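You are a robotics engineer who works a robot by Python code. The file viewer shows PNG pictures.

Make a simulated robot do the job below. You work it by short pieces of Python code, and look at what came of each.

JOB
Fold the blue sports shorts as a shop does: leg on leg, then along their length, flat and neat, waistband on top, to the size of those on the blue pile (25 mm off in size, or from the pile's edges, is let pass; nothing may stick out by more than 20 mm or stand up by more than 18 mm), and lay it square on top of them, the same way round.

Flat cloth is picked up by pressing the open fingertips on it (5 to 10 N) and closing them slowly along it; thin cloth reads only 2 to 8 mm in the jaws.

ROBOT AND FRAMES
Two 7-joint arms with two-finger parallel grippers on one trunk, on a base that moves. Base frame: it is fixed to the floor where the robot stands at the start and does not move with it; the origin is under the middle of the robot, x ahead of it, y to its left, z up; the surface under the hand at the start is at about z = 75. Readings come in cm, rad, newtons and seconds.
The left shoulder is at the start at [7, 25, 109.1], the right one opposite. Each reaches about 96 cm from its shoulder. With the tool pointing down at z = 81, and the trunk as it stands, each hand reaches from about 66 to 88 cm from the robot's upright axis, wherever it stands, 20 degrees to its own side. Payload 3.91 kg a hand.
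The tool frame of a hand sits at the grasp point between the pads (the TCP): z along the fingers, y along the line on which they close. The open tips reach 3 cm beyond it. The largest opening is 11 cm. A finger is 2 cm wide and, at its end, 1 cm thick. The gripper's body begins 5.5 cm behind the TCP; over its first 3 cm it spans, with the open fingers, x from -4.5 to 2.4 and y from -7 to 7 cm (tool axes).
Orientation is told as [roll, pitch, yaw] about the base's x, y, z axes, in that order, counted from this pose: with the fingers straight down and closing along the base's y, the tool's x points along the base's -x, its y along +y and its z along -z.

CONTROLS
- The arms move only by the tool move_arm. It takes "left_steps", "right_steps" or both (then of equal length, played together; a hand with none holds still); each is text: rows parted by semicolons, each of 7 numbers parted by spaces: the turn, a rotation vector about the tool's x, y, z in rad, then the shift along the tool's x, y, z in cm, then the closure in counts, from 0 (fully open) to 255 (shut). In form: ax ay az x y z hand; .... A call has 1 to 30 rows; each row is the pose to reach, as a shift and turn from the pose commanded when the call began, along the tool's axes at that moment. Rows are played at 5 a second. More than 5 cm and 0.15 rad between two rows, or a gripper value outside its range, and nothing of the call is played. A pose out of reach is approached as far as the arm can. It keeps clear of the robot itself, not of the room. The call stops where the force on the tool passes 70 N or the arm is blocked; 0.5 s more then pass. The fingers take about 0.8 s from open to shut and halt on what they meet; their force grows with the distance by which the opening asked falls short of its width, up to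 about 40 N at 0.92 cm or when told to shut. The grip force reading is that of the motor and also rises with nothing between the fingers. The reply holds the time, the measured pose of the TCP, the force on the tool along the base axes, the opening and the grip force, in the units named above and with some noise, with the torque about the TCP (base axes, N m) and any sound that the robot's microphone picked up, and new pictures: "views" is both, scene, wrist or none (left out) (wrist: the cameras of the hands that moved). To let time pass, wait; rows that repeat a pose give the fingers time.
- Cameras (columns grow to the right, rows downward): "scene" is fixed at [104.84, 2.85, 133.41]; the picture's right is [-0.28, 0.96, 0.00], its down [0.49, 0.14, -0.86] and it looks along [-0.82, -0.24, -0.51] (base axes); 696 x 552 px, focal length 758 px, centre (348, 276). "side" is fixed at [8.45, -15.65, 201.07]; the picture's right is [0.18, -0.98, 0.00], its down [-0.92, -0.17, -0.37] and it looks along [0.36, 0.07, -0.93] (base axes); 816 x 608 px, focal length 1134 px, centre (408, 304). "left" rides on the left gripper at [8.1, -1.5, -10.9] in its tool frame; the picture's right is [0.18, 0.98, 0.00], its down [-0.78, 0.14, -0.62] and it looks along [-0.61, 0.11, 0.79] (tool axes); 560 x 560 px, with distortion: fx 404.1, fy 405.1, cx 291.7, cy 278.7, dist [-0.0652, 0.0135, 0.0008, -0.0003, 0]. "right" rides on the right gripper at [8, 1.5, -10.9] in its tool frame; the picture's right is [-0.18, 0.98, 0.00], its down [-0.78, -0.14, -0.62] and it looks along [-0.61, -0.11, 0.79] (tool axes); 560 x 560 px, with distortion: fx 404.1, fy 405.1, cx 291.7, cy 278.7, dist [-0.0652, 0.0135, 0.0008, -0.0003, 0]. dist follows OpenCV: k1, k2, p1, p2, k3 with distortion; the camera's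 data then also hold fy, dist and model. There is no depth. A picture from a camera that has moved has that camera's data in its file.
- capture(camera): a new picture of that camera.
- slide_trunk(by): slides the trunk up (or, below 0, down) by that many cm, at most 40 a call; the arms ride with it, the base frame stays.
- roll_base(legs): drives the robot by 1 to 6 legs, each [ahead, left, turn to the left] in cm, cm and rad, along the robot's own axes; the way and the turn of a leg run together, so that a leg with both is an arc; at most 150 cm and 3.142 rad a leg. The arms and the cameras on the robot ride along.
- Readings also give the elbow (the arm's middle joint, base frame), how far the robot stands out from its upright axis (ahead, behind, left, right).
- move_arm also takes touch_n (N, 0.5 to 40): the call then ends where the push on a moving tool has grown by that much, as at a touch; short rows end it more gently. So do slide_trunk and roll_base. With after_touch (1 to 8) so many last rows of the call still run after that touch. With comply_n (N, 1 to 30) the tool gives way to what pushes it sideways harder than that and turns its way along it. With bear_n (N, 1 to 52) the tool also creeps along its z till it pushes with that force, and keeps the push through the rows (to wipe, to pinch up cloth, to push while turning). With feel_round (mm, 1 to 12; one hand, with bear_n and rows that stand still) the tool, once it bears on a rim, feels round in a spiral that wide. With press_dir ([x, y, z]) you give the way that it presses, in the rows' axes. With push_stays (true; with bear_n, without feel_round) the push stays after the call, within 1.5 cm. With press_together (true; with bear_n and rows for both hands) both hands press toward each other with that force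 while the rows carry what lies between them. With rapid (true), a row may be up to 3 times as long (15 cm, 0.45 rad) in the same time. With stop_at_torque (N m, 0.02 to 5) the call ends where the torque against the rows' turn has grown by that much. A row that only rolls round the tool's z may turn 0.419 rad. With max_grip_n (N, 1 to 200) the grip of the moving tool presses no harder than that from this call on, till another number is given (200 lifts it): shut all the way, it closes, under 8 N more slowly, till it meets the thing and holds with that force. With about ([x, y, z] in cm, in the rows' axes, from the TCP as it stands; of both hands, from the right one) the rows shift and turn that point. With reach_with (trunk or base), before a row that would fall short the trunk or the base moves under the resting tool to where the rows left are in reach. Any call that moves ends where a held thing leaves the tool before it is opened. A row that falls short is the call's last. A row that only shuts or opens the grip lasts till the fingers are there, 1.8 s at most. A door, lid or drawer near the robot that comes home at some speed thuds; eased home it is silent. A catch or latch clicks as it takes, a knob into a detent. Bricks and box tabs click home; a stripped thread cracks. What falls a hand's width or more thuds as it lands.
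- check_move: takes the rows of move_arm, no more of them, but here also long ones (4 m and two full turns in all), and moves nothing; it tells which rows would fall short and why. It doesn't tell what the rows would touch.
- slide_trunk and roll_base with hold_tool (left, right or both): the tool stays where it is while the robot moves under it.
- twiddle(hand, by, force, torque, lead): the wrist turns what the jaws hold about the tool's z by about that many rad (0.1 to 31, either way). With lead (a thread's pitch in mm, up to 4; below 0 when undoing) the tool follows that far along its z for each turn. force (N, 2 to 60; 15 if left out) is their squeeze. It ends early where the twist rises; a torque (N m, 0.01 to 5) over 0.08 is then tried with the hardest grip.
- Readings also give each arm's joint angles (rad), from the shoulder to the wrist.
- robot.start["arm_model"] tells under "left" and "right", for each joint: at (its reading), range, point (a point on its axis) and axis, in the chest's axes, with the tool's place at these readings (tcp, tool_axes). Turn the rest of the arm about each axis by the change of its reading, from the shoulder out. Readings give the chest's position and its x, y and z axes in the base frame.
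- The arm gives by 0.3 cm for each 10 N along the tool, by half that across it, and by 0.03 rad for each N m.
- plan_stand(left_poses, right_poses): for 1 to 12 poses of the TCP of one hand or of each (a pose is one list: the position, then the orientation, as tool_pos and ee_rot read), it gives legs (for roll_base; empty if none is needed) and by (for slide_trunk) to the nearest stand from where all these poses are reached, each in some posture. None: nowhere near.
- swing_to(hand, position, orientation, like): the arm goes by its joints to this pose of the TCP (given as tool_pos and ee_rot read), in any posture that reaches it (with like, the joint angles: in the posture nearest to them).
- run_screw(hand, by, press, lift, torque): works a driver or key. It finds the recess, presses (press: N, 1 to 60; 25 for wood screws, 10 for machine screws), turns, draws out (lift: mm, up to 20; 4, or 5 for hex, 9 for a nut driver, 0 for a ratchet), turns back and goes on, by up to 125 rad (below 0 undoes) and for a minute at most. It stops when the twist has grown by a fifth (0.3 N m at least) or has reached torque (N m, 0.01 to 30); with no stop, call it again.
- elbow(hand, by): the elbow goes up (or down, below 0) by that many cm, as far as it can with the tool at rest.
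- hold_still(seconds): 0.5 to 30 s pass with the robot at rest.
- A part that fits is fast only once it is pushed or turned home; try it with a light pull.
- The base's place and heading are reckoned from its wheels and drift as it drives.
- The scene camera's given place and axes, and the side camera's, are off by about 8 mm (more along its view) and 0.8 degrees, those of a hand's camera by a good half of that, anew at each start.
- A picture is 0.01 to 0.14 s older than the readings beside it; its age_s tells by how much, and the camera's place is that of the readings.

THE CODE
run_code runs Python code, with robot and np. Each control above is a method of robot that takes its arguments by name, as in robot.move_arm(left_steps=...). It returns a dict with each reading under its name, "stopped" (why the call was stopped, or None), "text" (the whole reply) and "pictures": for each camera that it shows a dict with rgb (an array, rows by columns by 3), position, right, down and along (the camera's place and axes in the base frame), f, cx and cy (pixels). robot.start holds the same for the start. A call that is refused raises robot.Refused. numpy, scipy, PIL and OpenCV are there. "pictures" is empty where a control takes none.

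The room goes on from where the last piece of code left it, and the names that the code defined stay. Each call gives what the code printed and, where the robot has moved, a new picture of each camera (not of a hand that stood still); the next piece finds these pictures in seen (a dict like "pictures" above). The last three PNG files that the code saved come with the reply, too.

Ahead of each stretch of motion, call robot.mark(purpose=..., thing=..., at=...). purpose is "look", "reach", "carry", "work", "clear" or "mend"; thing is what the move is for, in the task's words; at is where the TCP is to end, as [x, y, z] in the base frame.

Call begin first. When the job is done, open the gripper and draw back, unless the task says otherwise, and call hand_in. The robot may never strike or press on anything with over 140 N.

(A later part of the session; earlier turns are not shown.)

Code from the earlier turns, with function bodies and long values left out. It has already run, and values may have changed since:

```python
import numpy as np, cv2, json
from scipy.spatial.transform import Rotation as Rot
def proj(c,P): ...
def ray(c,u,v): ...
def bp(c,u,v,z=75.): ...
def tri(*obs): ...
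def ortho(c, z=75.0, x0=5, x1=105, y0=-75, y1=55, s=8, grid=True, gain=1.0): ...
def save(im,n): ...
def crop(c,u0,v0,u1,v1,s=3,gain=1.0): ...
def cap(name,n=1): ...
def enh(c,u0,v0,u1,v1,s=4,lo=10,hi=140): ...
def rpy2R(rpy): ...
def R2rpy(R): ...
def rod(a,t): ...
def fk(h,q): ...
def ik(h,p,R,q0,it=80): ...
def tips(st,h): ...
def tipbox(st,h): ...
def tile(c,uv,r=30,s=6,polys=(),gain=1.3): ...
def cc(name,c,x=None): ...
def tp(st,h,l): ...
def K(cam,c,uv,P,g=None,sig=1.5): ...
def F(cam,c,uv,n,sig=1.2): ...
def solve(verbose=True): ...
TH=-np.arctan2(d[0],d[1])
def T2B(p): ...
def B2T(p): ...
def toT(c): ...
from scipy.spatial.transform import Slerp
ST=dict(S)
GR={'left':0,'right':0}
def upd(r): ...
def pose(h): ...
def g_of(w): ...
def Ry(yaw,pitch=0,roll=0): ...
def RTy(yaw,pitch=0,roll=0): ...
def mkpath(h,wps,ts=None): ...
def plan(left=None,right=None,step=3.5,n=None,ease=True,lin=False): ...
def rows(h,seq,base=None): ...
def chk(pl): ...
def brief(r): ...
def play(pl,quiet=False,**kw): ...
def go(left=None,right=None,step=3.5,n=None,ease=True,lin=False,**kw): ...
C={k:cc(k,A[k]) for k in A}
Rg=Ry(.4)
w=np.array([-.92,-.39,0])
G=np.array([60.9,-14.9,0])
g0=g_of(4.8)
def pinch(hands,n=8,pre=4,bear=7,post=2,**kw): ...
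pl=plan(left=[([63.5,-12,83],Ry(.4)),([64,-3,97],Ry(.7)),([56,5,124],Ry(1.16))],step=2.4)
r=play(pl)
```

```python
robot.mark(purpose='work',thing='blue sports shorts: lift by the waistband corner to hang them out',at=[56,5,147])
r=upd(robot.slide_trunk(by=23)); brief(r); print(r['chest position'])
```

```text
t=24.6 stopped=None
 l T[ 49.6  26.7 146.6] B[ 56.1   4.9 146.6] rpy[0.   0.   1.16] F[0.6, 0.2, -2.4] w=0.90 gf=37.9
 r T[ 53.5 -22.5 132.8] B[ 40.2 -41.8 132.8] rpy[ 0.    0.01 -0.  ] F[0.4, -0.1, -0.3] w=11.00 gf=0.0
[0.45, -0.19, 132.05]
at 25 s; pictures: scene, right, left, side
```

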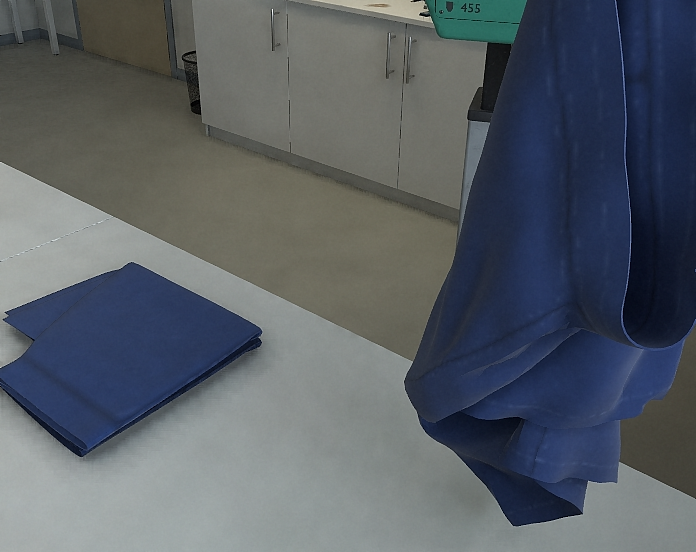

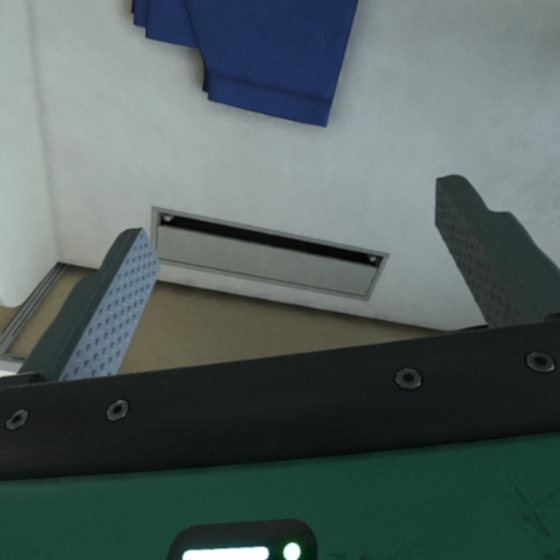

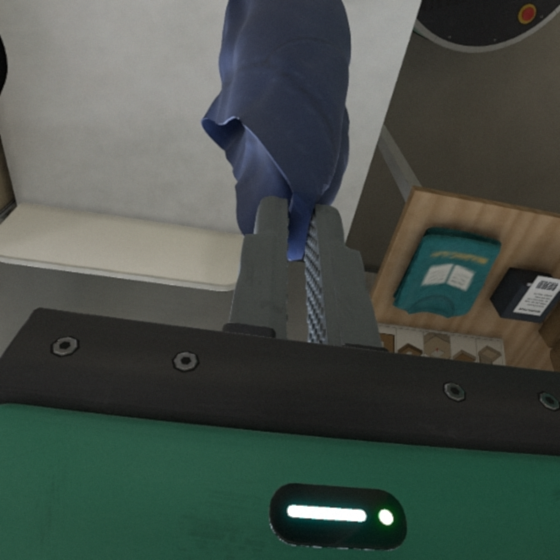

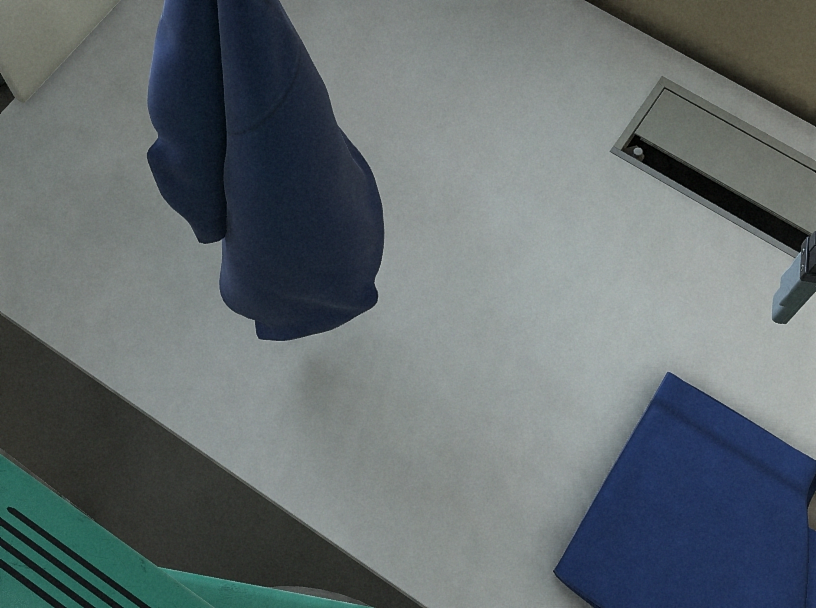

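```python
sc=cap('scene',4); lf=cap('left',4)
save(enh(sc,390,150,696,540,3,5,120),'c1'); save(enh(lf,180,0,380,280,4,10,150),'c2')
a=cc('scene',sc); b=cc('left',lf)
for uv in ((650,348),(622,322),(690,330)):
    print(uv,tri((a,*uv),(b,202,123)),tri((a,*uv),(b,220,145)))
for x in (55,60,65,70):
    d=ray(a,650,348); P=a['position']+d*(x-a['position'][0])/d[0]; print(P,proj(b,P))
```

```text
(650, 348) (array([ 67.37,   9.08, 110.16]), [np.float64(0.4), np.float64(0.4)]) (array([ 66.2 ,  10.68, 109.77]), [np.float64(1.02), np.float64(1.02)])
(622, 322) (array([ 66.98,   8.1 , 111.39]), [np.float64(0.26), np.float64(0.26)]) (array([ 65.87,   9.59, 111.14]), [np.float64(1.66), np.float64(1.66)])
(690, 330) (array([ 67.2 ,   9.79, 111.36]), [np.float64(1.38), np.float64(1.38)]) (array([ 65.99,  11.42, 110.89]), [np.float64(0.02), np.float64(0.02)])
[ 55.    11.91 101.98] [309.49 105.94]
[ 60.    10.92 105.32] [270.04 114.75]
[ 65.     9.94 108.67] [226.32 124.76]
[ 70.     8.95 112.01] [177.84 136.17]
at 33 s; pictures: c1.png, c2.png
```

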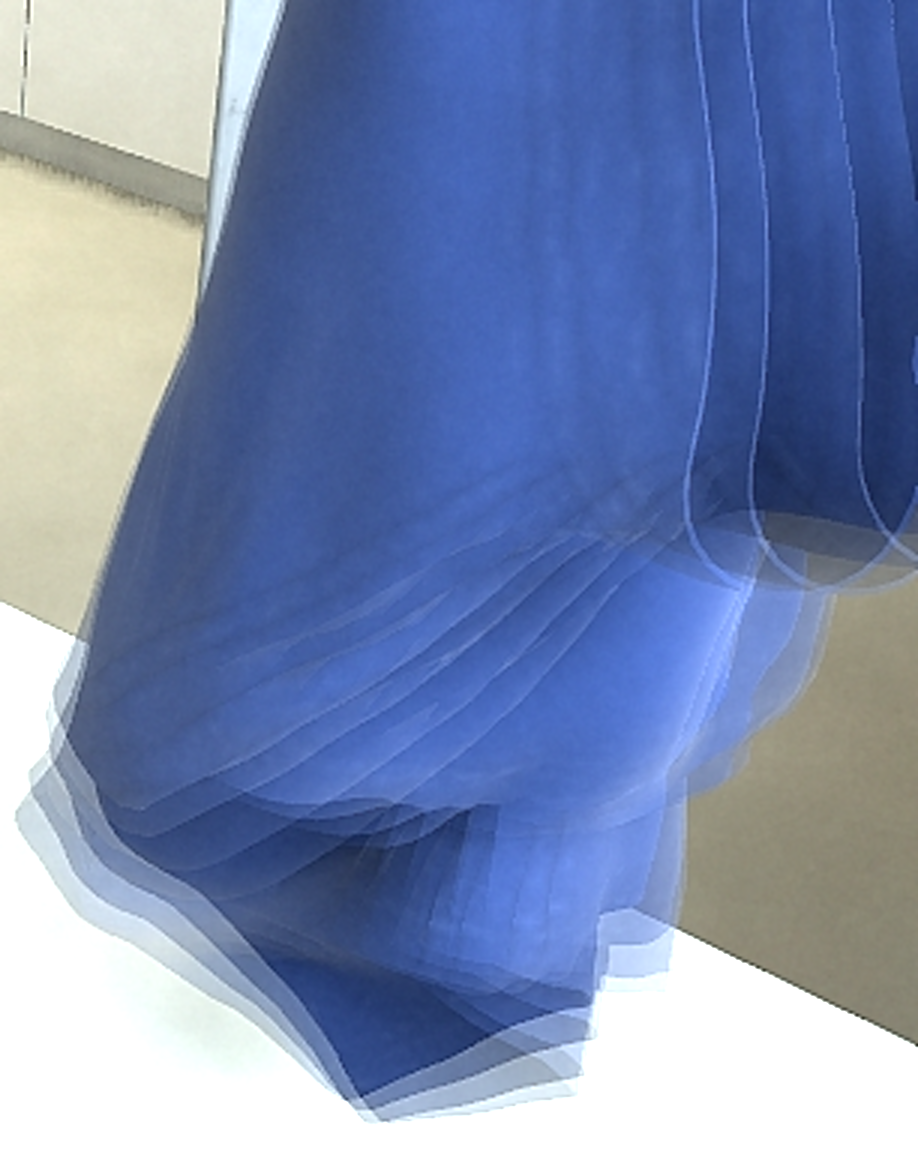

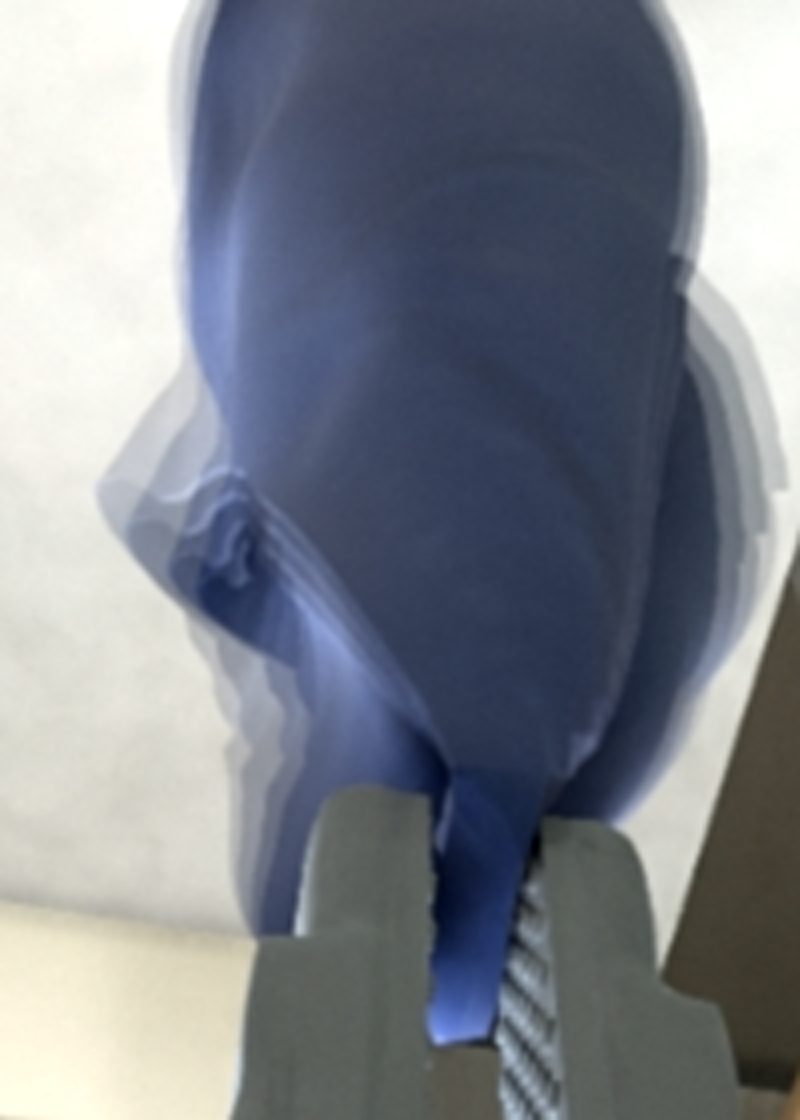

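```python
def Raim(az,el,up=None):
    # fingers point at azimuth az (base), el below the horizontal; tool x (camera side) up
    z=np.array([np.cos(az)*np.cos(el),np.sin(az)*np.cos(el),-np.sin(el)])
    x=np.array([np.cos(az)*np.sin(el),np.sin(az)*np.sin(el),np.cos(el)])
    return np.stack([x,np.cross(z,x),z],1)
d2=np.radians
Rr=Raim(d2(100),d2(20))
pl=plan(left=[([53,4,146],Ry(.3)),([50,2,145.5],Ry(-.6))],right=[([48,-35,124],Raim(d2(125),d2(55)),g_of(9)),([54.5,-24,114],Rr,g_of(8))],n=30)
chk(pl)
print(ST['right_joint angles'],ST['right_elbow'])
def sim(h,seq,q=None,show=5):
    q=np.array(ST[h+'_joint angles']) if q is None else q
    cp=np.array(ST['chest position']); CA=np.array(ST['chest axes']).T
    for i,(p,R,g) in enumerate(seq):
        q,ok=ik(h,CA.T@(p-cp),CA.T@R,q)
        if not ok or i%show==0 or i==len(seq)-1: print(h,i,ok,np.round(q,2),np.round(CA@fk(h,q)[2][3]+cp))
    return q
q=sim('right',pl['right'])
```

```text
every row is in reach
[2.77, 1.346, -2.302, 2.101, -1.14, 1.843, -2.417] [12.0, -63.71, 141.28]
right 0 True [ 2.76  1.34 -2.31  2.09 -1.14  1.83 -2.41] [ 12. -64. 142.]
right 5 True [ 2.66  1.25 -2.36  1.98 -1.01  1.76 -2.2 ] [ 15. -63. 144.]
right 10 True [ 2.54  1.17 -2.41  1.88 -0.84  1.64 -1.98] [ 18. -61. 145.]
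right 15 True [ 2.41  1.1  -2.44  1.8  -0.66  1.5  -1.77] [ 21. -60. 145.]
right 20 True [ 2.23  1.08 -2.41  1.74 -0.44  1.33 -1.78] [ 24. -60. 143.]
right 25 True [ 1.99  1.04 -2.34  1.7  -0.18  1.14 -1.86] [ 27. -59. 140.]
right 29 True [ 1.86  1.01 -2.28  1.68 -0.04  1.06 -1.93] [ 29. -58. 137.]
at 34 s; pictures: scene, side
```

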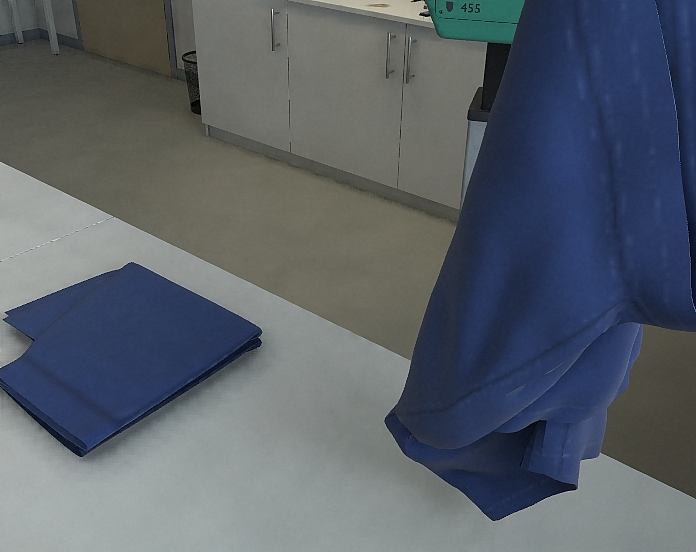

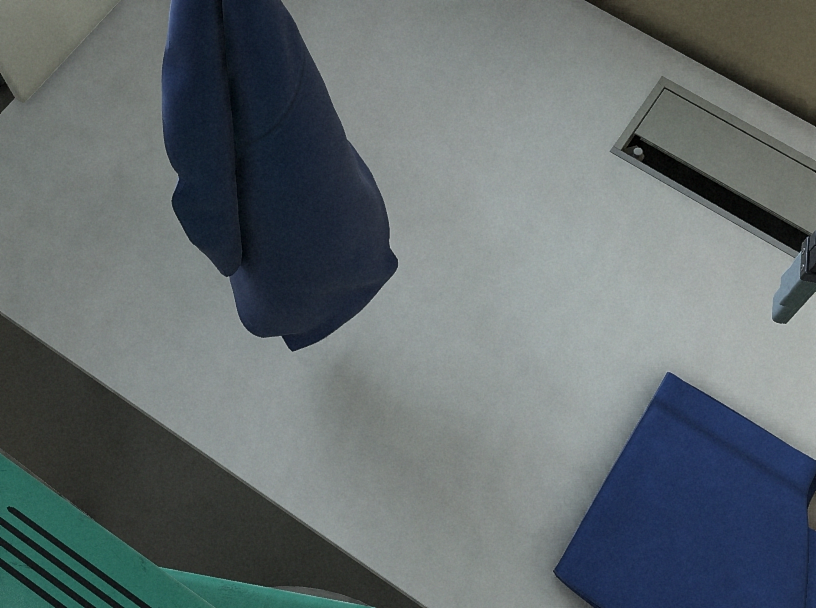

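```python
low=tri((cc('scene',seen['scene']),495,520),(cc('side',seen['side']),293,350)); print(low)
zL=146.6-(low[0][2]-75)-3.0; print(zL)
zL=float(np.clip(zL,134,143))
pl=plan(left=[([53,4,146],Ry(.25)),([50.5,2.5,144],Ry(-.72)),([50,2,zL],Ry(-.8))],right=[([47,-36,124],Raim(d2(135),d2(62)),g_of(10)),([53,-28,112],Raim(d2(105),d2(28)),g_of(8)),([54.5,-25,zL-31],Rr,g_of(8))],n=30)
c=chk(pl)
if 'every row' in c['text']:
    robot.mark(purpose='reach',thing='second waistband corner of the blue sports shorts',at=[52,-9,zL-36])
    r=play(pl)
    r=upd(robot.hold_still(seconds=1.5))
```

```text
(array([49.44,  3.88, 75.34]), [np.float64(0.43), np.float64(0.43)])
143.26393760294945
every row is in reach
t=40.7 stopped=None
 l T[ 45.1  21.6 143. ] B[ 50.   2. 143.] rpy[ 0.    0.   -0.79] F[-0.1, 0.1, -2.7] w=0.88 gf=37.6
 r T[ 59.7  -1.3 112.2] B[ 54.3 -24.8 112.2] rpy[ 0.    1.22 -1.4 ] F[0.6, 0.0, -0.1] w=8.00 gf=0.0
left joints allow a turn about the tool's z of: [3.491, -2.967] | right joints allow a turn about the tool's z of: [5.061, -1.396]
at 43 s; pictures: scene, right, left, side
```

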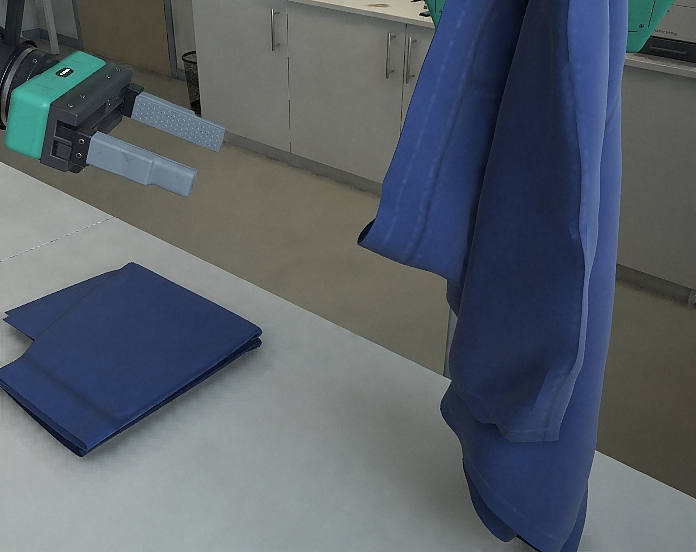

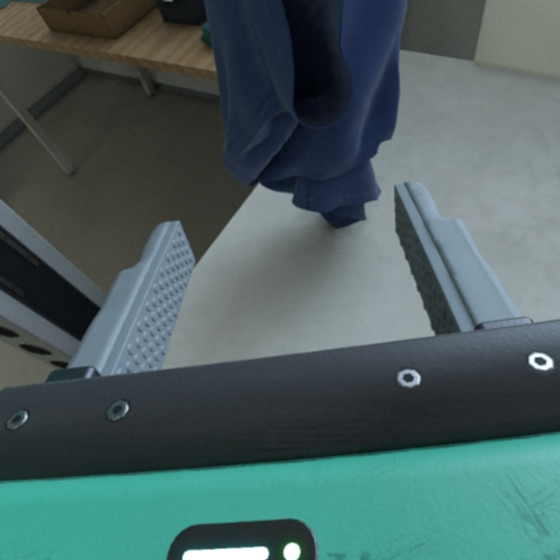

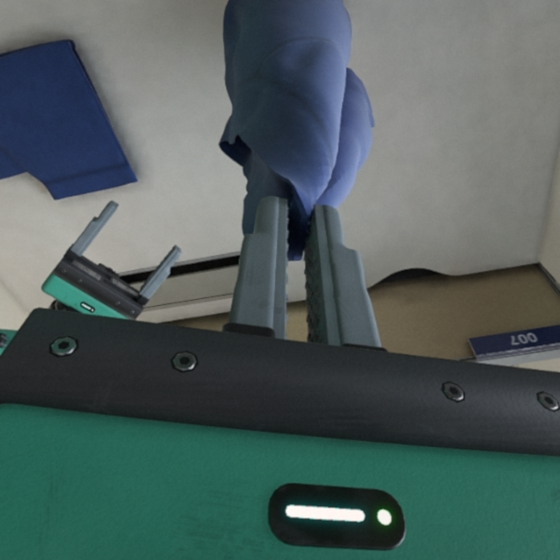

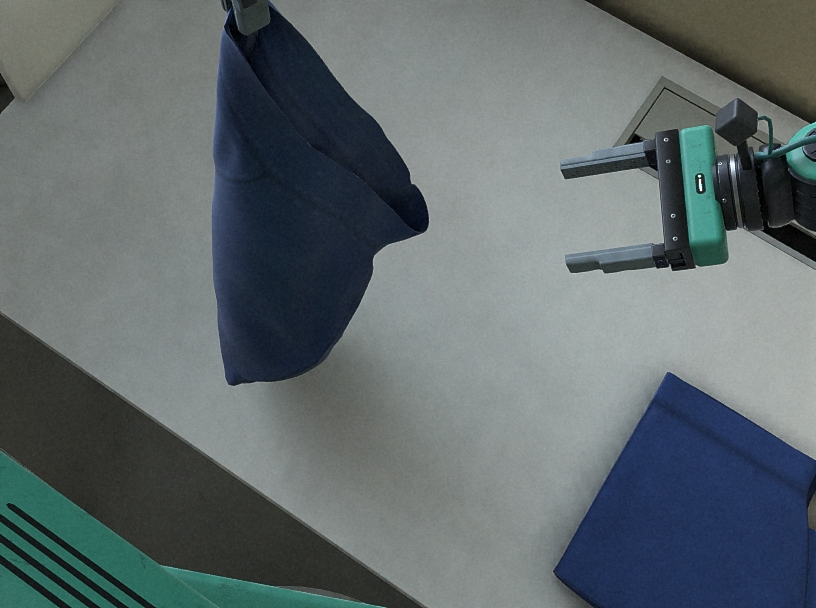

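```python
def mask(c):
    f=c['rgb'].astype(float); return (f[...,2]>f[...,0]*1.3+6)&(f[...,2]>f[...,1]*1.2)
for i in range(5):
    r=robot.capture(camera='side'); c=r['pictures']['side']; m=mask(c)[150:260,380:480]; 
    ys,xs=np.nonzero(m); print(r.get('t'),xs.max()+380,ys[xs>=xs.max()-1].mean()+150)
sc=cap('scene'); rt=cap('right'); sd=cap('side')
save(np.hstack([enh(sc,340,120,500,320,4,5,140),enh(rt,240,0,400,200,4,5,100),enh(sd,310,100,470,300,4,5,100)]),'c1')
```

```text
None 425 221.425
None 425 221.39473684210526
None 425 221.23684210526318
None 425 221.5
None 425 221.475
at 44 s; pictures: c1.png
```

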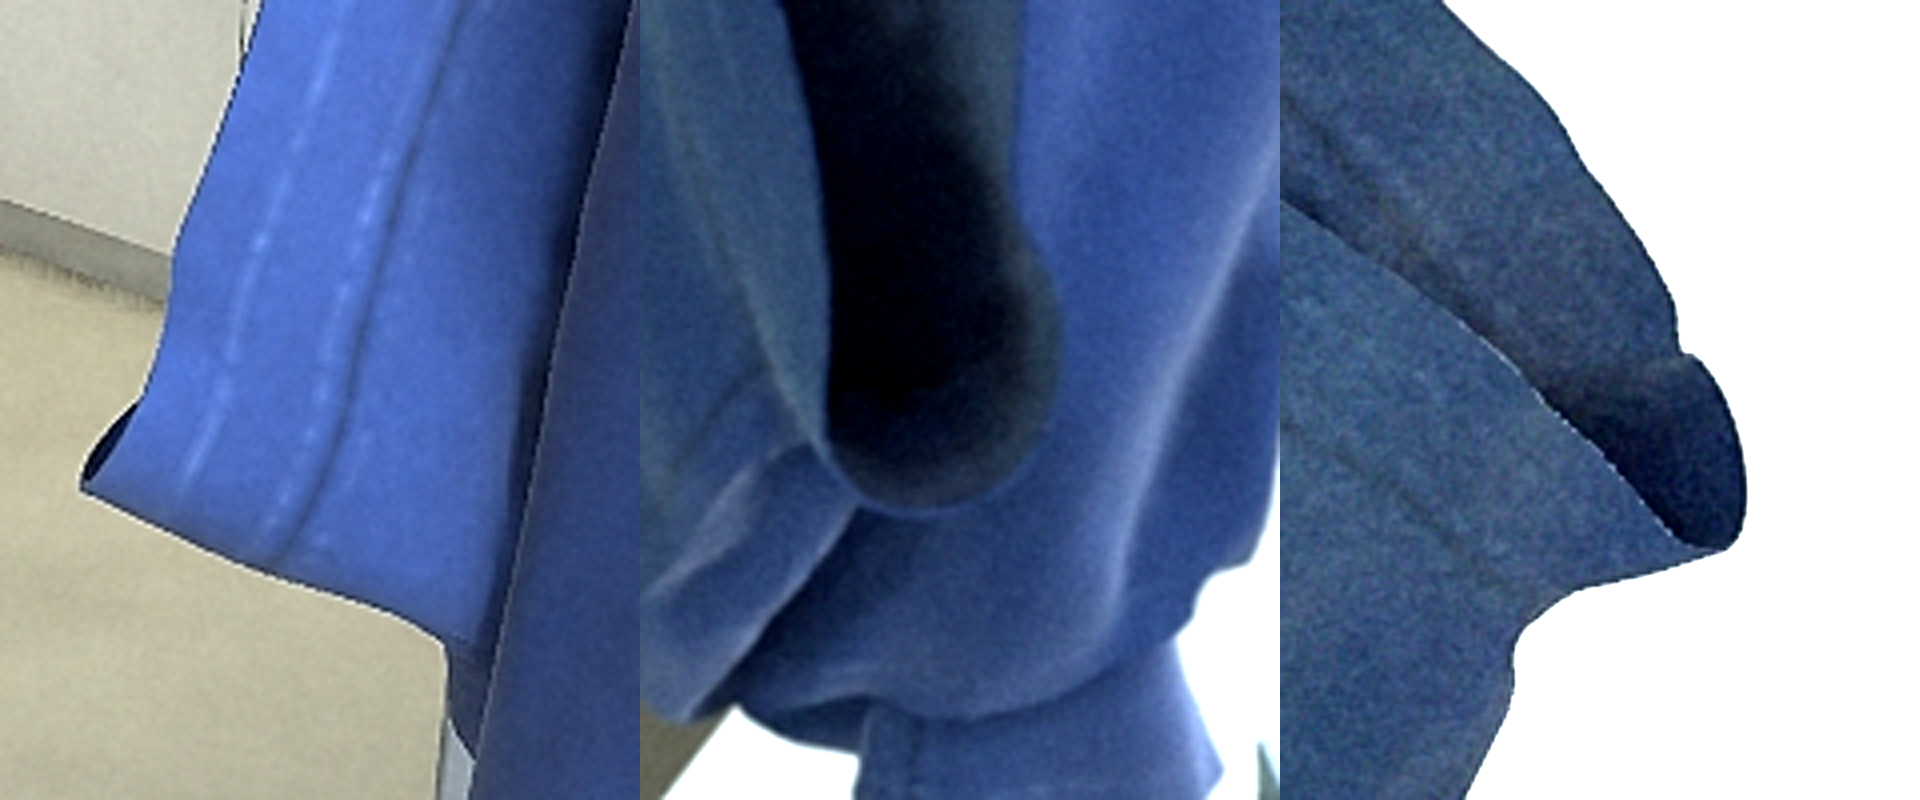

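```python
a,b,c=cc('scene',sc),cc('right',rt),cc('side',sd)
U=tri((a,360.5,242),(b,312,126),(c,425,228)); print(U)
print('far side',tri((a,376,218),(b,344,86),(c,414,189)))
U=U[0]
pR,RR=pose('right'); print('tool coords',RR.T@(U-pR))
for uv in ((287,95),(344,86)):
    d=ray(b,*uv); t=((U-b['position'])@RR[:,2])/(d@RR[:,2]); P=b['position']+t*d; print(P,RR.T@(P-pR))
d=ray(a,410,262); print(a['position']+d*(U[0]-.8-a['position'][0])/d[0])
print(proj(a,np.array(tips(ST,'right'))),proj(c,np.array(tips(ST,'right'))))
```

```text
(array([ 53.21, -10.02, 106.02]), [np.float64(0.03), np.float64(0.03), np.float64(0.04)])
far side (array([ 55.3 ,  -8.71, 108.71]), [np.float64(0.61), np.float64(0.73), np.float64(0.3)])
tool coords [-0.73  1.48 16.01]
[ 51.9   -9.49 108.07] [ 1.45  0.28 16.01]
[ 55.38  -8.91 107.97] [ 1.35  3.81 16.01]
[ 52.41  -6.23 104.46]
[[222.21 141.89]
 [191.73 187.96]] [[565.96 265.73]
 [561.19 172.77]]
at 44 s; pictures: none, as the robot has not moved
```

```python
Rg=Raim(d2(101),d2(21))
Gp=U+Rg@np.array([1.4,.3,.5])
robot.mark(purpose='reach',thing='second waistband corner of the blue sports shorts',at=list(np.round(Gp,1)))
r=go(right=[(Gp-7*Rg[:,2],Rg,g_of(7.5)),(Gp,Rg,g_of(7))],step=2.3,views='both')
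save(np.hstack([r['pictures']['right']['rgb'][:552],r['pictures']['scene']['rgb']]),'c1')
```

```text
t=47.0 stopped=None
 l T[ 45.1  21.7 143. ] B[ 50.    2.1 143. ] rpy[ 0.    0.   -0.79] F[-0.1, 0.0, -2.6] w=0.89 gf=37.1
 r T[ 52.6  12.7 107.2] B[ 53.4  -9.1 107.2] rpy[ 0.01  1.21 -1.37] F[0.7, 0.2, -0.3] w=7.10 gf=0.1
right joints allow a turn about the tool's z of: [5.411, -1.745]
at 47 s; pictures: scene, right, side, c1.png
```

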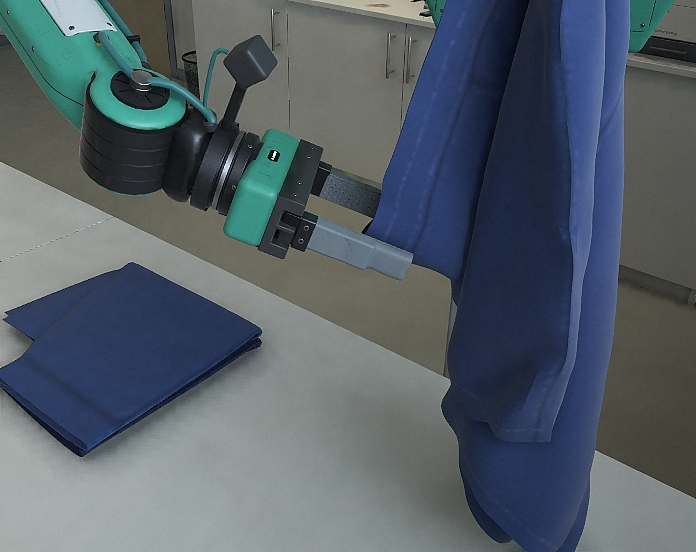

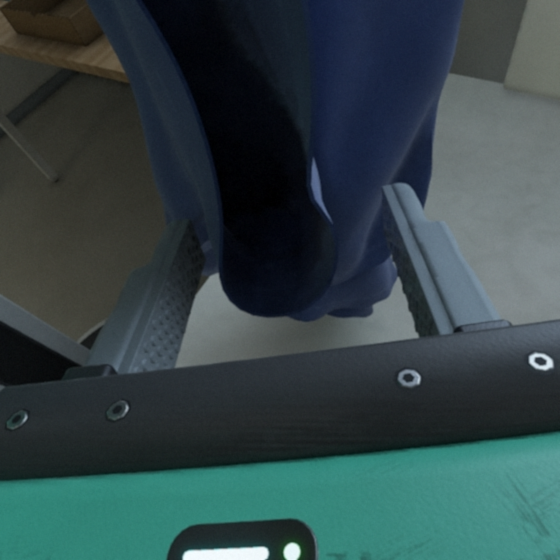

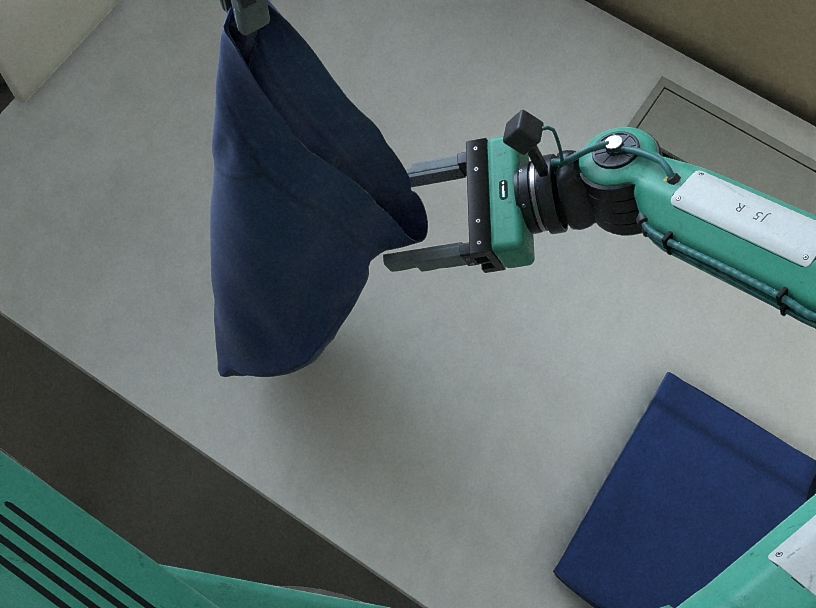

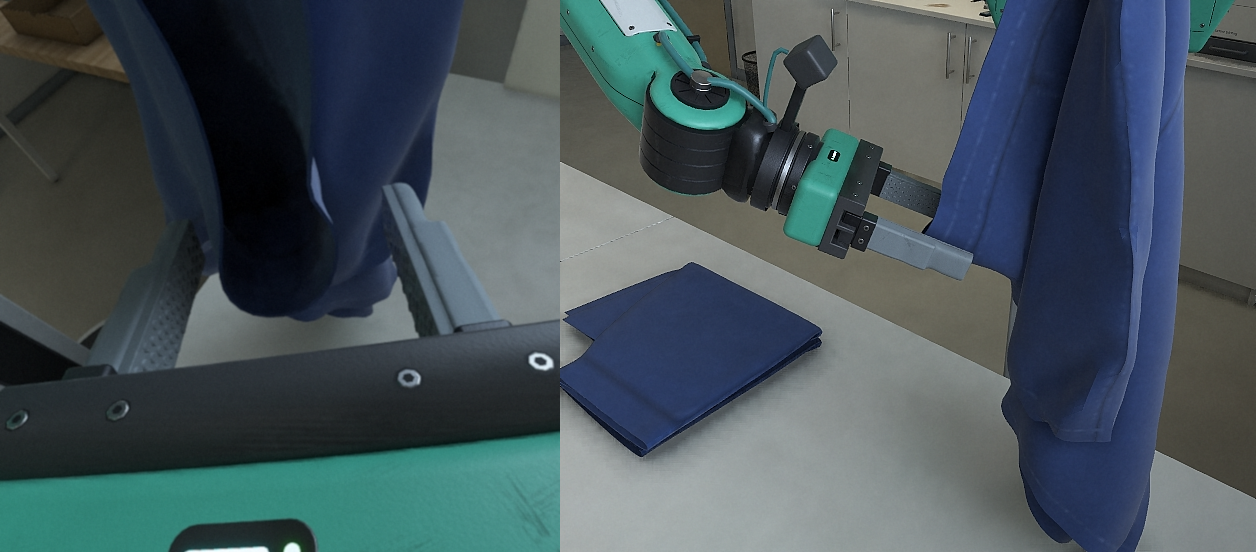

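```python
def grip(left=None,right=None,n=5,post=1,**kw):
    k={}
    for h,g in (('left',left),('right',right)):
        if g is None: continue
        gs=list(np.linspace(GR[h],g,n+1)[1:].round().astype(int))+[g]*post
        k[h+'_steps']='; '.join('0 0 0 0 0 0 %d'%x for x in gs); GR[h]=g
    r=upd(robot.move_arm(**k,**kw)); brief(r); return r
r=grip(right=255,n=4)
pL,RL=pose('left'); pR,RR=pose('right')
gL=pL+2.3*RL[:,2]; gR=pR+1.5*RR[:,2]; L0=np.linalg.norm(gL-gR); print(L0)
def ease(n,k=4):
    v=np.ones(n); ramp=(np.arange(k)+1)/(k+1); v[:k]=ramp; v[-k:]=ramp[::-1]; return np.cumsum(v)/v.sum()
def spread(M1,n=30,L1=34.0):
    M0=(gL+gR)/2; d0=(gL-gR)/L0; d1=np.array([0,1,.04]); d1/=np.linalg.norm(d1)
    ax=np.cross(d0,d1); an=np.arcsin(np.linalg.norm(ax)); ax/=np.linalg.norm(ax)
    sl=Slerp([0,1],Rot.from_matrix([RL,Ry(np.pi/2)])); sr=Slerp([0,1],Rot.from_matrix([RR,Ry(-np.pi/2)]))
    out={'left':[],'right':[]}
    for s in ease(n):
        d=rod(ax,an*s)@d0; Ls=L0+(L1-L0)*s-2.0*np.sin(np.pi*s); M=M0+(np.array(M1)-M0)*s
        a=sl(s).as_matrix(); b=sr(s).as_matrix()
        out['left'].append((M+d*Ls/2-2.3*a[:,2],a,255)); out['right'].append((M-d*Ls/2-1.5*b[:,2],b,255))
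    return out
pl=spread([40,10,126]); chk(pl); sim('left',pl['left'],show=10); sim('right',pl['right'],show=10); print(ST['left_joint angles'])
```

```text
t=49.4 stopped=None
 l T[ 45.1  21.7 143. ] B[ 50.   2. 143.] rpy[ 0.    0.   -0.79] F[-0.1, -0.1, -2.7] w=0.89 gf=37.7
 r T[ 52.6  12.7 107.2] B[ 53.4  -9.1 107.2] rpy[ 0.    1.21 -1.38] F[0.5, 0.2, -0.1] w=0.31 gf=40.6
right joints allow a turn about the tool's z of: [5.411, -1.745]
35.55786873158958
every row is in reach
left 0 True [ 2.11  0.34 -1.48  1.59  2.1  -1.81  0.56] [ 40.  37. 152.]
left 10 True [ 2.2   0.63 -1.62  1.88  2.15 -1.72  1.31] [ 34.  47. 152.]
left 20 True [ 2.3   0.91 -1.81  2.13  2.12 -1.64  2.12] [ 27.  55. 149.]
left 29 True [ 2.34  1.08 -1.94  2.26  2.04 -1.6   2.69] [ 22.  59. 146.]
right 0 True [ 1.55  0.81 -2.02  1.75 -0.16  0.73 -1.85] [ 36. -53. 131.]
right 10 True [ 2.09  0.72 -2.41  2.03 -0.4   0.52 -1.36] [ 35. -50. 146.]
right 20 True [ 2.54  0.42 -2.51  2.19 -0.6   0.62 -0.77] [ 30. -40. 162.]
right 29 True [ 2.77  0.18 -2.43  2.16 -0.51  0.86 -0.58] [ 23. -31. 169.]
[2.115, 0.34, -1.475, 1.597, 2.098, -1.817, 0.552]
at 50 s; pictures: scene, right, side
```

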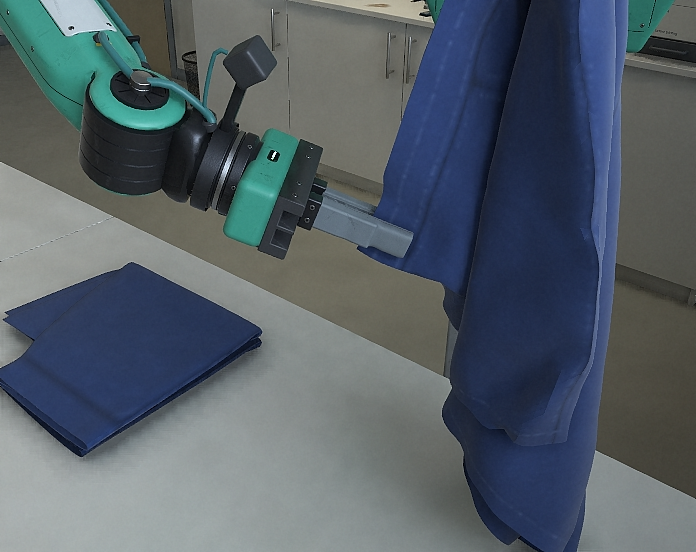

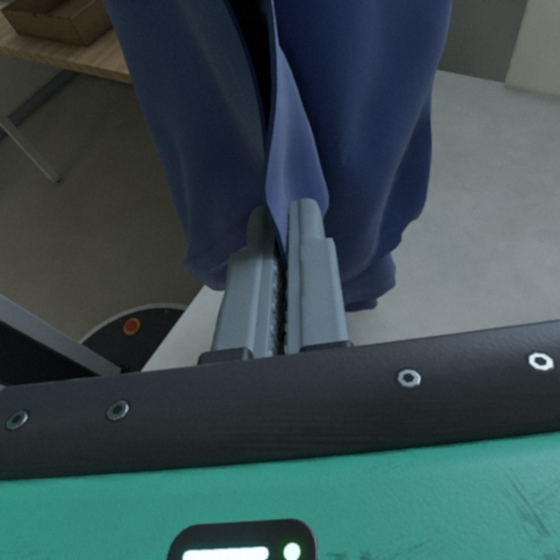

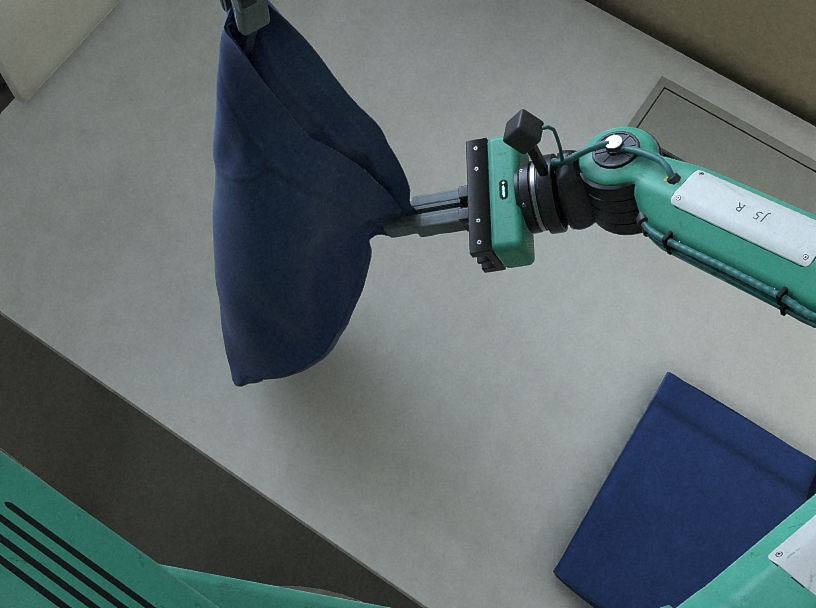

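```python
pl=spread([42,5,126],L1=34.5); c=chk(pl)
if 'every row' in c['text']:
    robot.mark(purpose='work',thing='blue sports shorts: spread by the waistband',at=list(np.round(pl['right'][-1][0],1)))
    r=play(pl); print(ST['left_joint angles'],ST['right_joint angles'],ST['left_elbow'],ST['right_elbow'],ST['chest position'])
```

```text
every row is in reach
t=56.5 stopped=None
 l T[ 29.8  37.1 129. ] B[ 42.   22.2 129. ] rpy[0.   0.02 1.57] F[-0.4, -8.3, -0.4] w=0.88 gf=38.1
 r T[ 43.2   5.8 126.8] B[ 42.  -11.8 126.8] rpy[ 0.   -0.   -1.57] F[0.6, 7.8, -1.4] w=0.31 gf=39.7
left joints allow a turn about the tool's z of: [5.934, -0.524] | right joints allow a turn about the tool's z of: [3.665, -2.967]
[2.332, 0.932, -1.955, 2.213, 2.068, -1.503, 2.747] [2.51, 0.527, -2.197, 2.175, -0.908, 1.148, -0.33] [25.89, 56.0, 149.09] [28.89, -43.7, 160.1] [0.44, 0.1, 132.17]
at 57 s; pictures: scene, right, left, side
```

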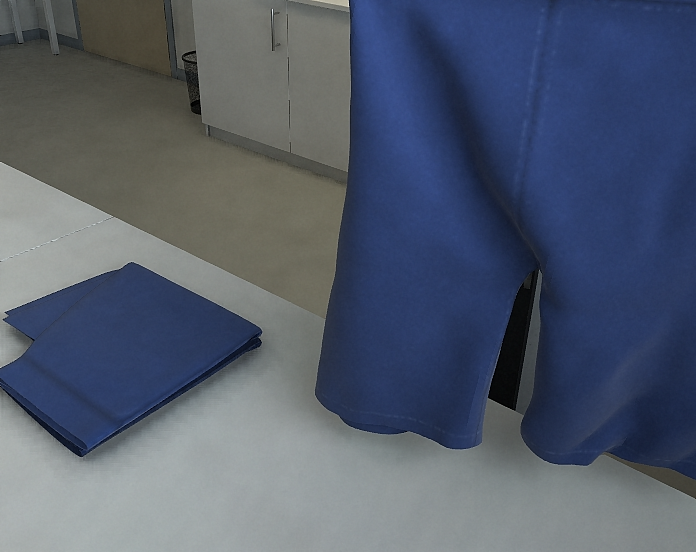

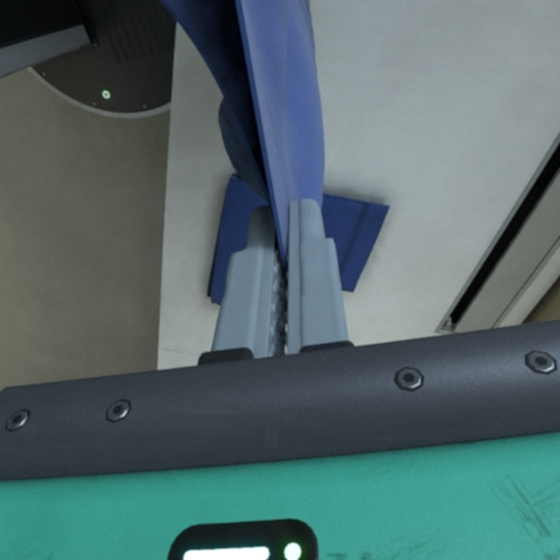

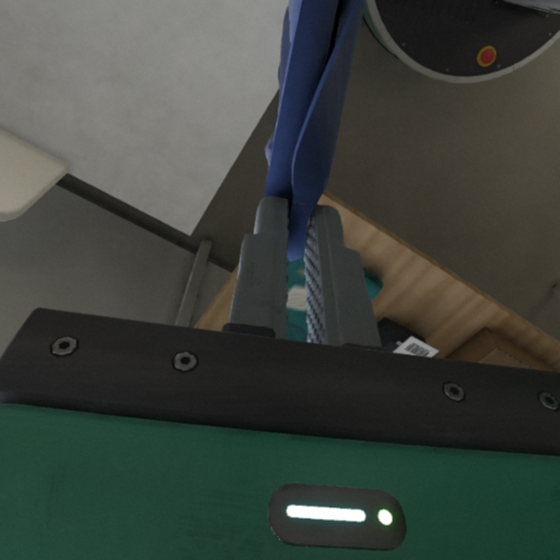

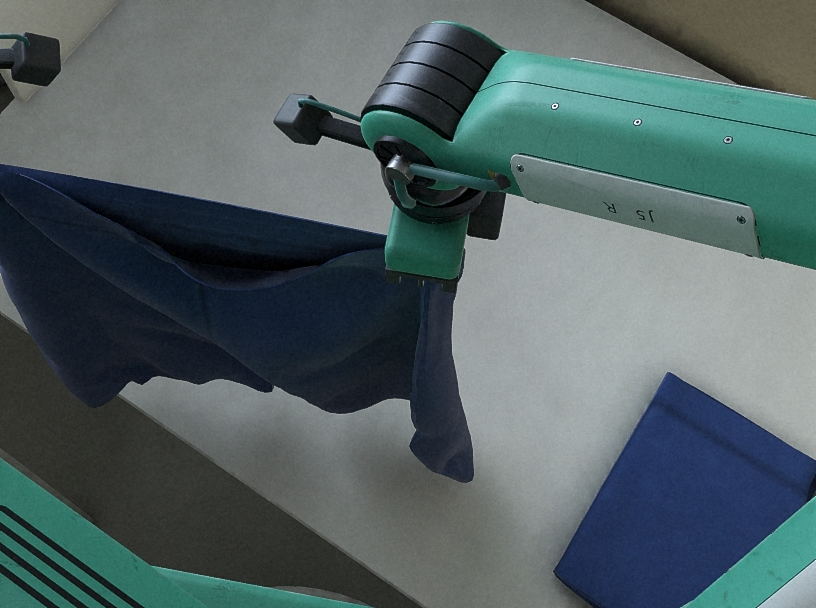

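```python
def rf(u,v,z,base,dz):
    u0,v0,ps=base; R=Rot.from_euler('z',-ps).as_matrix()
    return R@np.array([u-u0,v-v0,0])+[0,0,z+dz]
def tilt(yaw,az,t):
    # tool-down at yaw, then lean the fingers toward azimuth az by t
    return rod(np.array([np.sin(az),-np.cos(az),0.]),t)@Ry(yaw)
def chkw(left,right):
    kw={}
    for h,s in (('left',left),('right',right)): kw[h+'_steps']=rows(h,[(p,R,255) for p,R in s])
    try: return robot.check_move(**kw)['text']
    except robot.Refused as e: return 'refused '+str(e)
vc=20
for base in ((3,10,0),(3,6,0),(0,6,d2(8))):
  for tz in (109,116):
    dz=132.1-tz; ps=base[2]
    for yl in (0,):
        Ls=[(rf(u,v,z,base,dz),Ry(yl-ps)) for u,v,z in ((40,vc+26,90),(33,vc+26,78.5),(33,vc+14,92),(33,vc,95),(33,vc-14,92),(33,vc-26,79.5))]
        Rs=[(rf(u,v,z,base,dz),tilt(0-ps,-ps,d2(t))) for u,v,z,t in ((65,vc,95,25),(74,vc+16,78.5,25),(74,vc+9,88,25),(74,vc,90,25),(74,vc-9,88,20),(74,vc-16,79.5,15))]
        print(base,tz,chkw(Ls,Rs))
```

```text
(3, 10, 0) 109 left hand would fall short: row 3, 4, 5, 6 (row 3: joint 4 at its end (1 is at the shoulder); short by 17.9 cm and 0.0 rad; another posture of the arm reaches the last pose; with reach_with the robot looks for a place from which the rows are in reach)
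right hand would fall short: row 2, 3 (row 2: joint 2 at its end (1 is at the shoulder); short by 2.9 cm and 0.0 rad; another posture of the arm reaches the last pose; with reach_with the robot looks for a place from which the rows are in reach)
(3, 10, 0) 116 left hand would fall short: row 3, 4, 5, 6 (row 3: joint 4 at its end (1 is at the shoulder); short by 12.1 cm and 0.0 rad; another posture of the arm reaches the last pose; with reach_with the robot looks for a place from which the rows are in reach)
right hand would fall short: row 2, 3 (row 2: joint 2 at its end (1 is at the shoulder); short by 4.2 cm and 0.0 rad; another posture of the arm reaches the last pose; with reach_with the robot looks for a place from which the rows are in reach)
(3, 6, 0) 109 left hand would fall short: row 3, 4, 5, 6 (row 3: joint 4 at its end (1 is at the shoulder); short by 14.7 cm and 0.0 rad; another posture of the arm reaches the last pose; with reach_with the robot looks for a place from which the rows are in reach)
right hand would fall short: row 2, 3 (row 2: joint 2 at its end (1 is at the shoulder); short by 7.0 cm and 0.0 rad; another posture of the arm reaches the last pose; with reach_with the robot looks for a place from which the rows are in reach)
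(3, 6, 0) 116 left hand would fall short: row 3, 4, 5, 6 (row 3: joint 4 at its end (1 is at the shoulder); short by 9.9 cm and 0.0 rad; another posture of the arm reaches the last pose; with reach_with the robot looks for a place from which the rows are in reach)
right hand would fall short: row 2, 3 (row 2: joint 2 at its end (1 is at the shoulder); short by 8.0 cm and 0.0 rad; another posture of the arm reaches the last pose; with reach_with the robot looks for a place from which the rows are in reach)
(0, 6, np.float64(0.13962634015954636)) 109 right hand would fall short: row 2, 3 (row 2: joint 2 at its end (1 is at the shoulder); short by 2.4 cm and 0.0 rad; another posture of the arm reaches the last pose; with reach_with the robot looks for a place from which the rows are in reach)
(0, 6, np.float64(0.13962634015954636)) 116 right hand would fall short: row 2, 3 (row 2: joint 2 at its end (1 is at the shoulder); short by 3.8 cm and 0.0 rad; another posture of the arm reaches the last pose; with reach_with the robot looks for a place from which the rows are in reach)
at 61 s; pictures: scene, side
```

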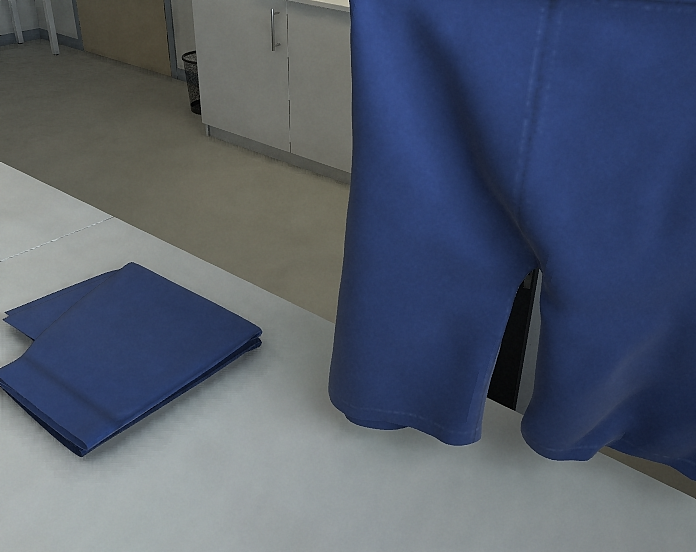

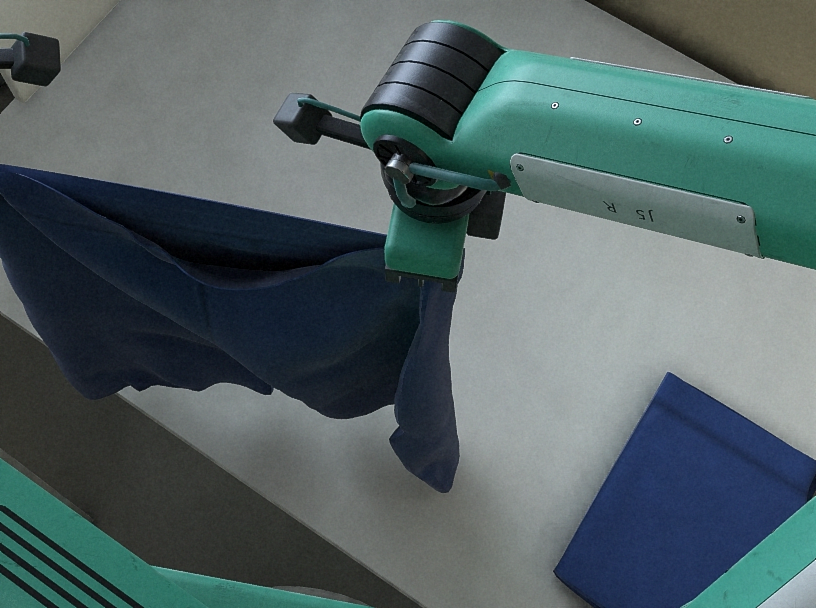

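```python
lf=cap('left'); c=toT(cc('left',lf))
for z in (60,75,85): print(z,bp(c,326,193,z),bp(c,559,365,z))
print('table corner',bp(c,190,234,75),'partition',bp(toT(C['side']),20,101,75))
print('leg foot',bp(c,205,243,2),bp(c,553,288,0))
print('base rim',[bp(c,u,v,25) for u,v in ((480,82),(380,35),(559,45))])
save(enh(lf,0,0,560,400,2,0,200),'c1')
```

```text
60 [ 7.01 57.77 60.  ] [-87.07  64.02  60.  ]
75 [12.13 52.67 75.  ] [-64.26  57.74  75.  ]
85 [15.55 49.27 85.  ] [-49.05  53.56  85.  ]
table corner [28.51 73.12 75.  ] partition [51.79 72.19 75.  ]
leg foot [ 15.17 121.57   2.  ] [-127.95   58.39    0.  ]
base rim [array([-20.36,  20.7 ,  25.  ]), array([ 9.06, 27.34, 25.  ]), array([-30.66,   2.61,  25.  ])]
at 61 s; pictures: c1.png
```

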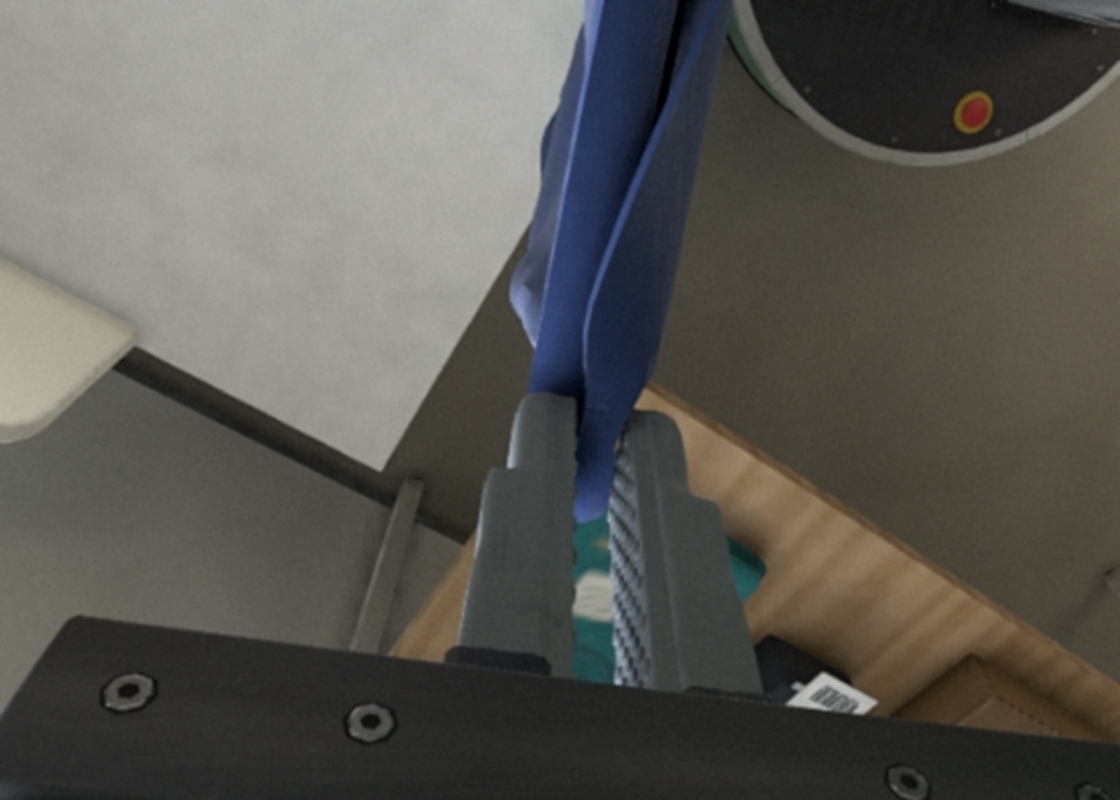

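```python
def base_T():
    x,y,h=ST['robot x, y, heading']; p=B2T([x,y,0]); return np.array([p[0],p[1],h-TH])
def leg_to(u,v,ps):
    b=base_T(); d=Rot.from_euler('z',-b[2]).as_matrix()[:2,:2]@(np.array([u,v])-b[:2]); th=ps-b[2]
    if abs(th)>1e-4:
        V=np.array([[np.sin(th),-(1-np.cos(th))],[1-np.cos(th),np.sin(th)]])/th; d=np.linalg.solve(V,d)
    return [float(round(d[0],2)),float(round(d[1],2)),float(round(th,4))]
leg=leg_to(-21,12,0); print(leg)
robot.mark(purpose='carry',thing='blue sports shorts: hang them in front of the table edge',at=list(np.round(T2B([21,0,127]),1)))
r=upd(robot.roll_base(legs=[leg])); brief(r); print(base_T())
```

```text
[-18.37, 16.04, -0.4065]
t=63.1 stopped=None
 l T[ 21.1  33.8 128.9] B[ 32.7  22.8 128.9] rpy[-0.    0.01  1.15] F[-3.0, -6.9, -1.3] w=0.88 gf=37.5
 r T[ 20.7  -0.2 126.8] B[ 19.   -8.4 126.8] rpy[ 0.    0.   -1.98] F[3.7, 6.8, -1.8] w=0.31 gf=40.2
[-21.11  11.86  -0.01]
at 64 s; pictures: scene, right, left, side
```

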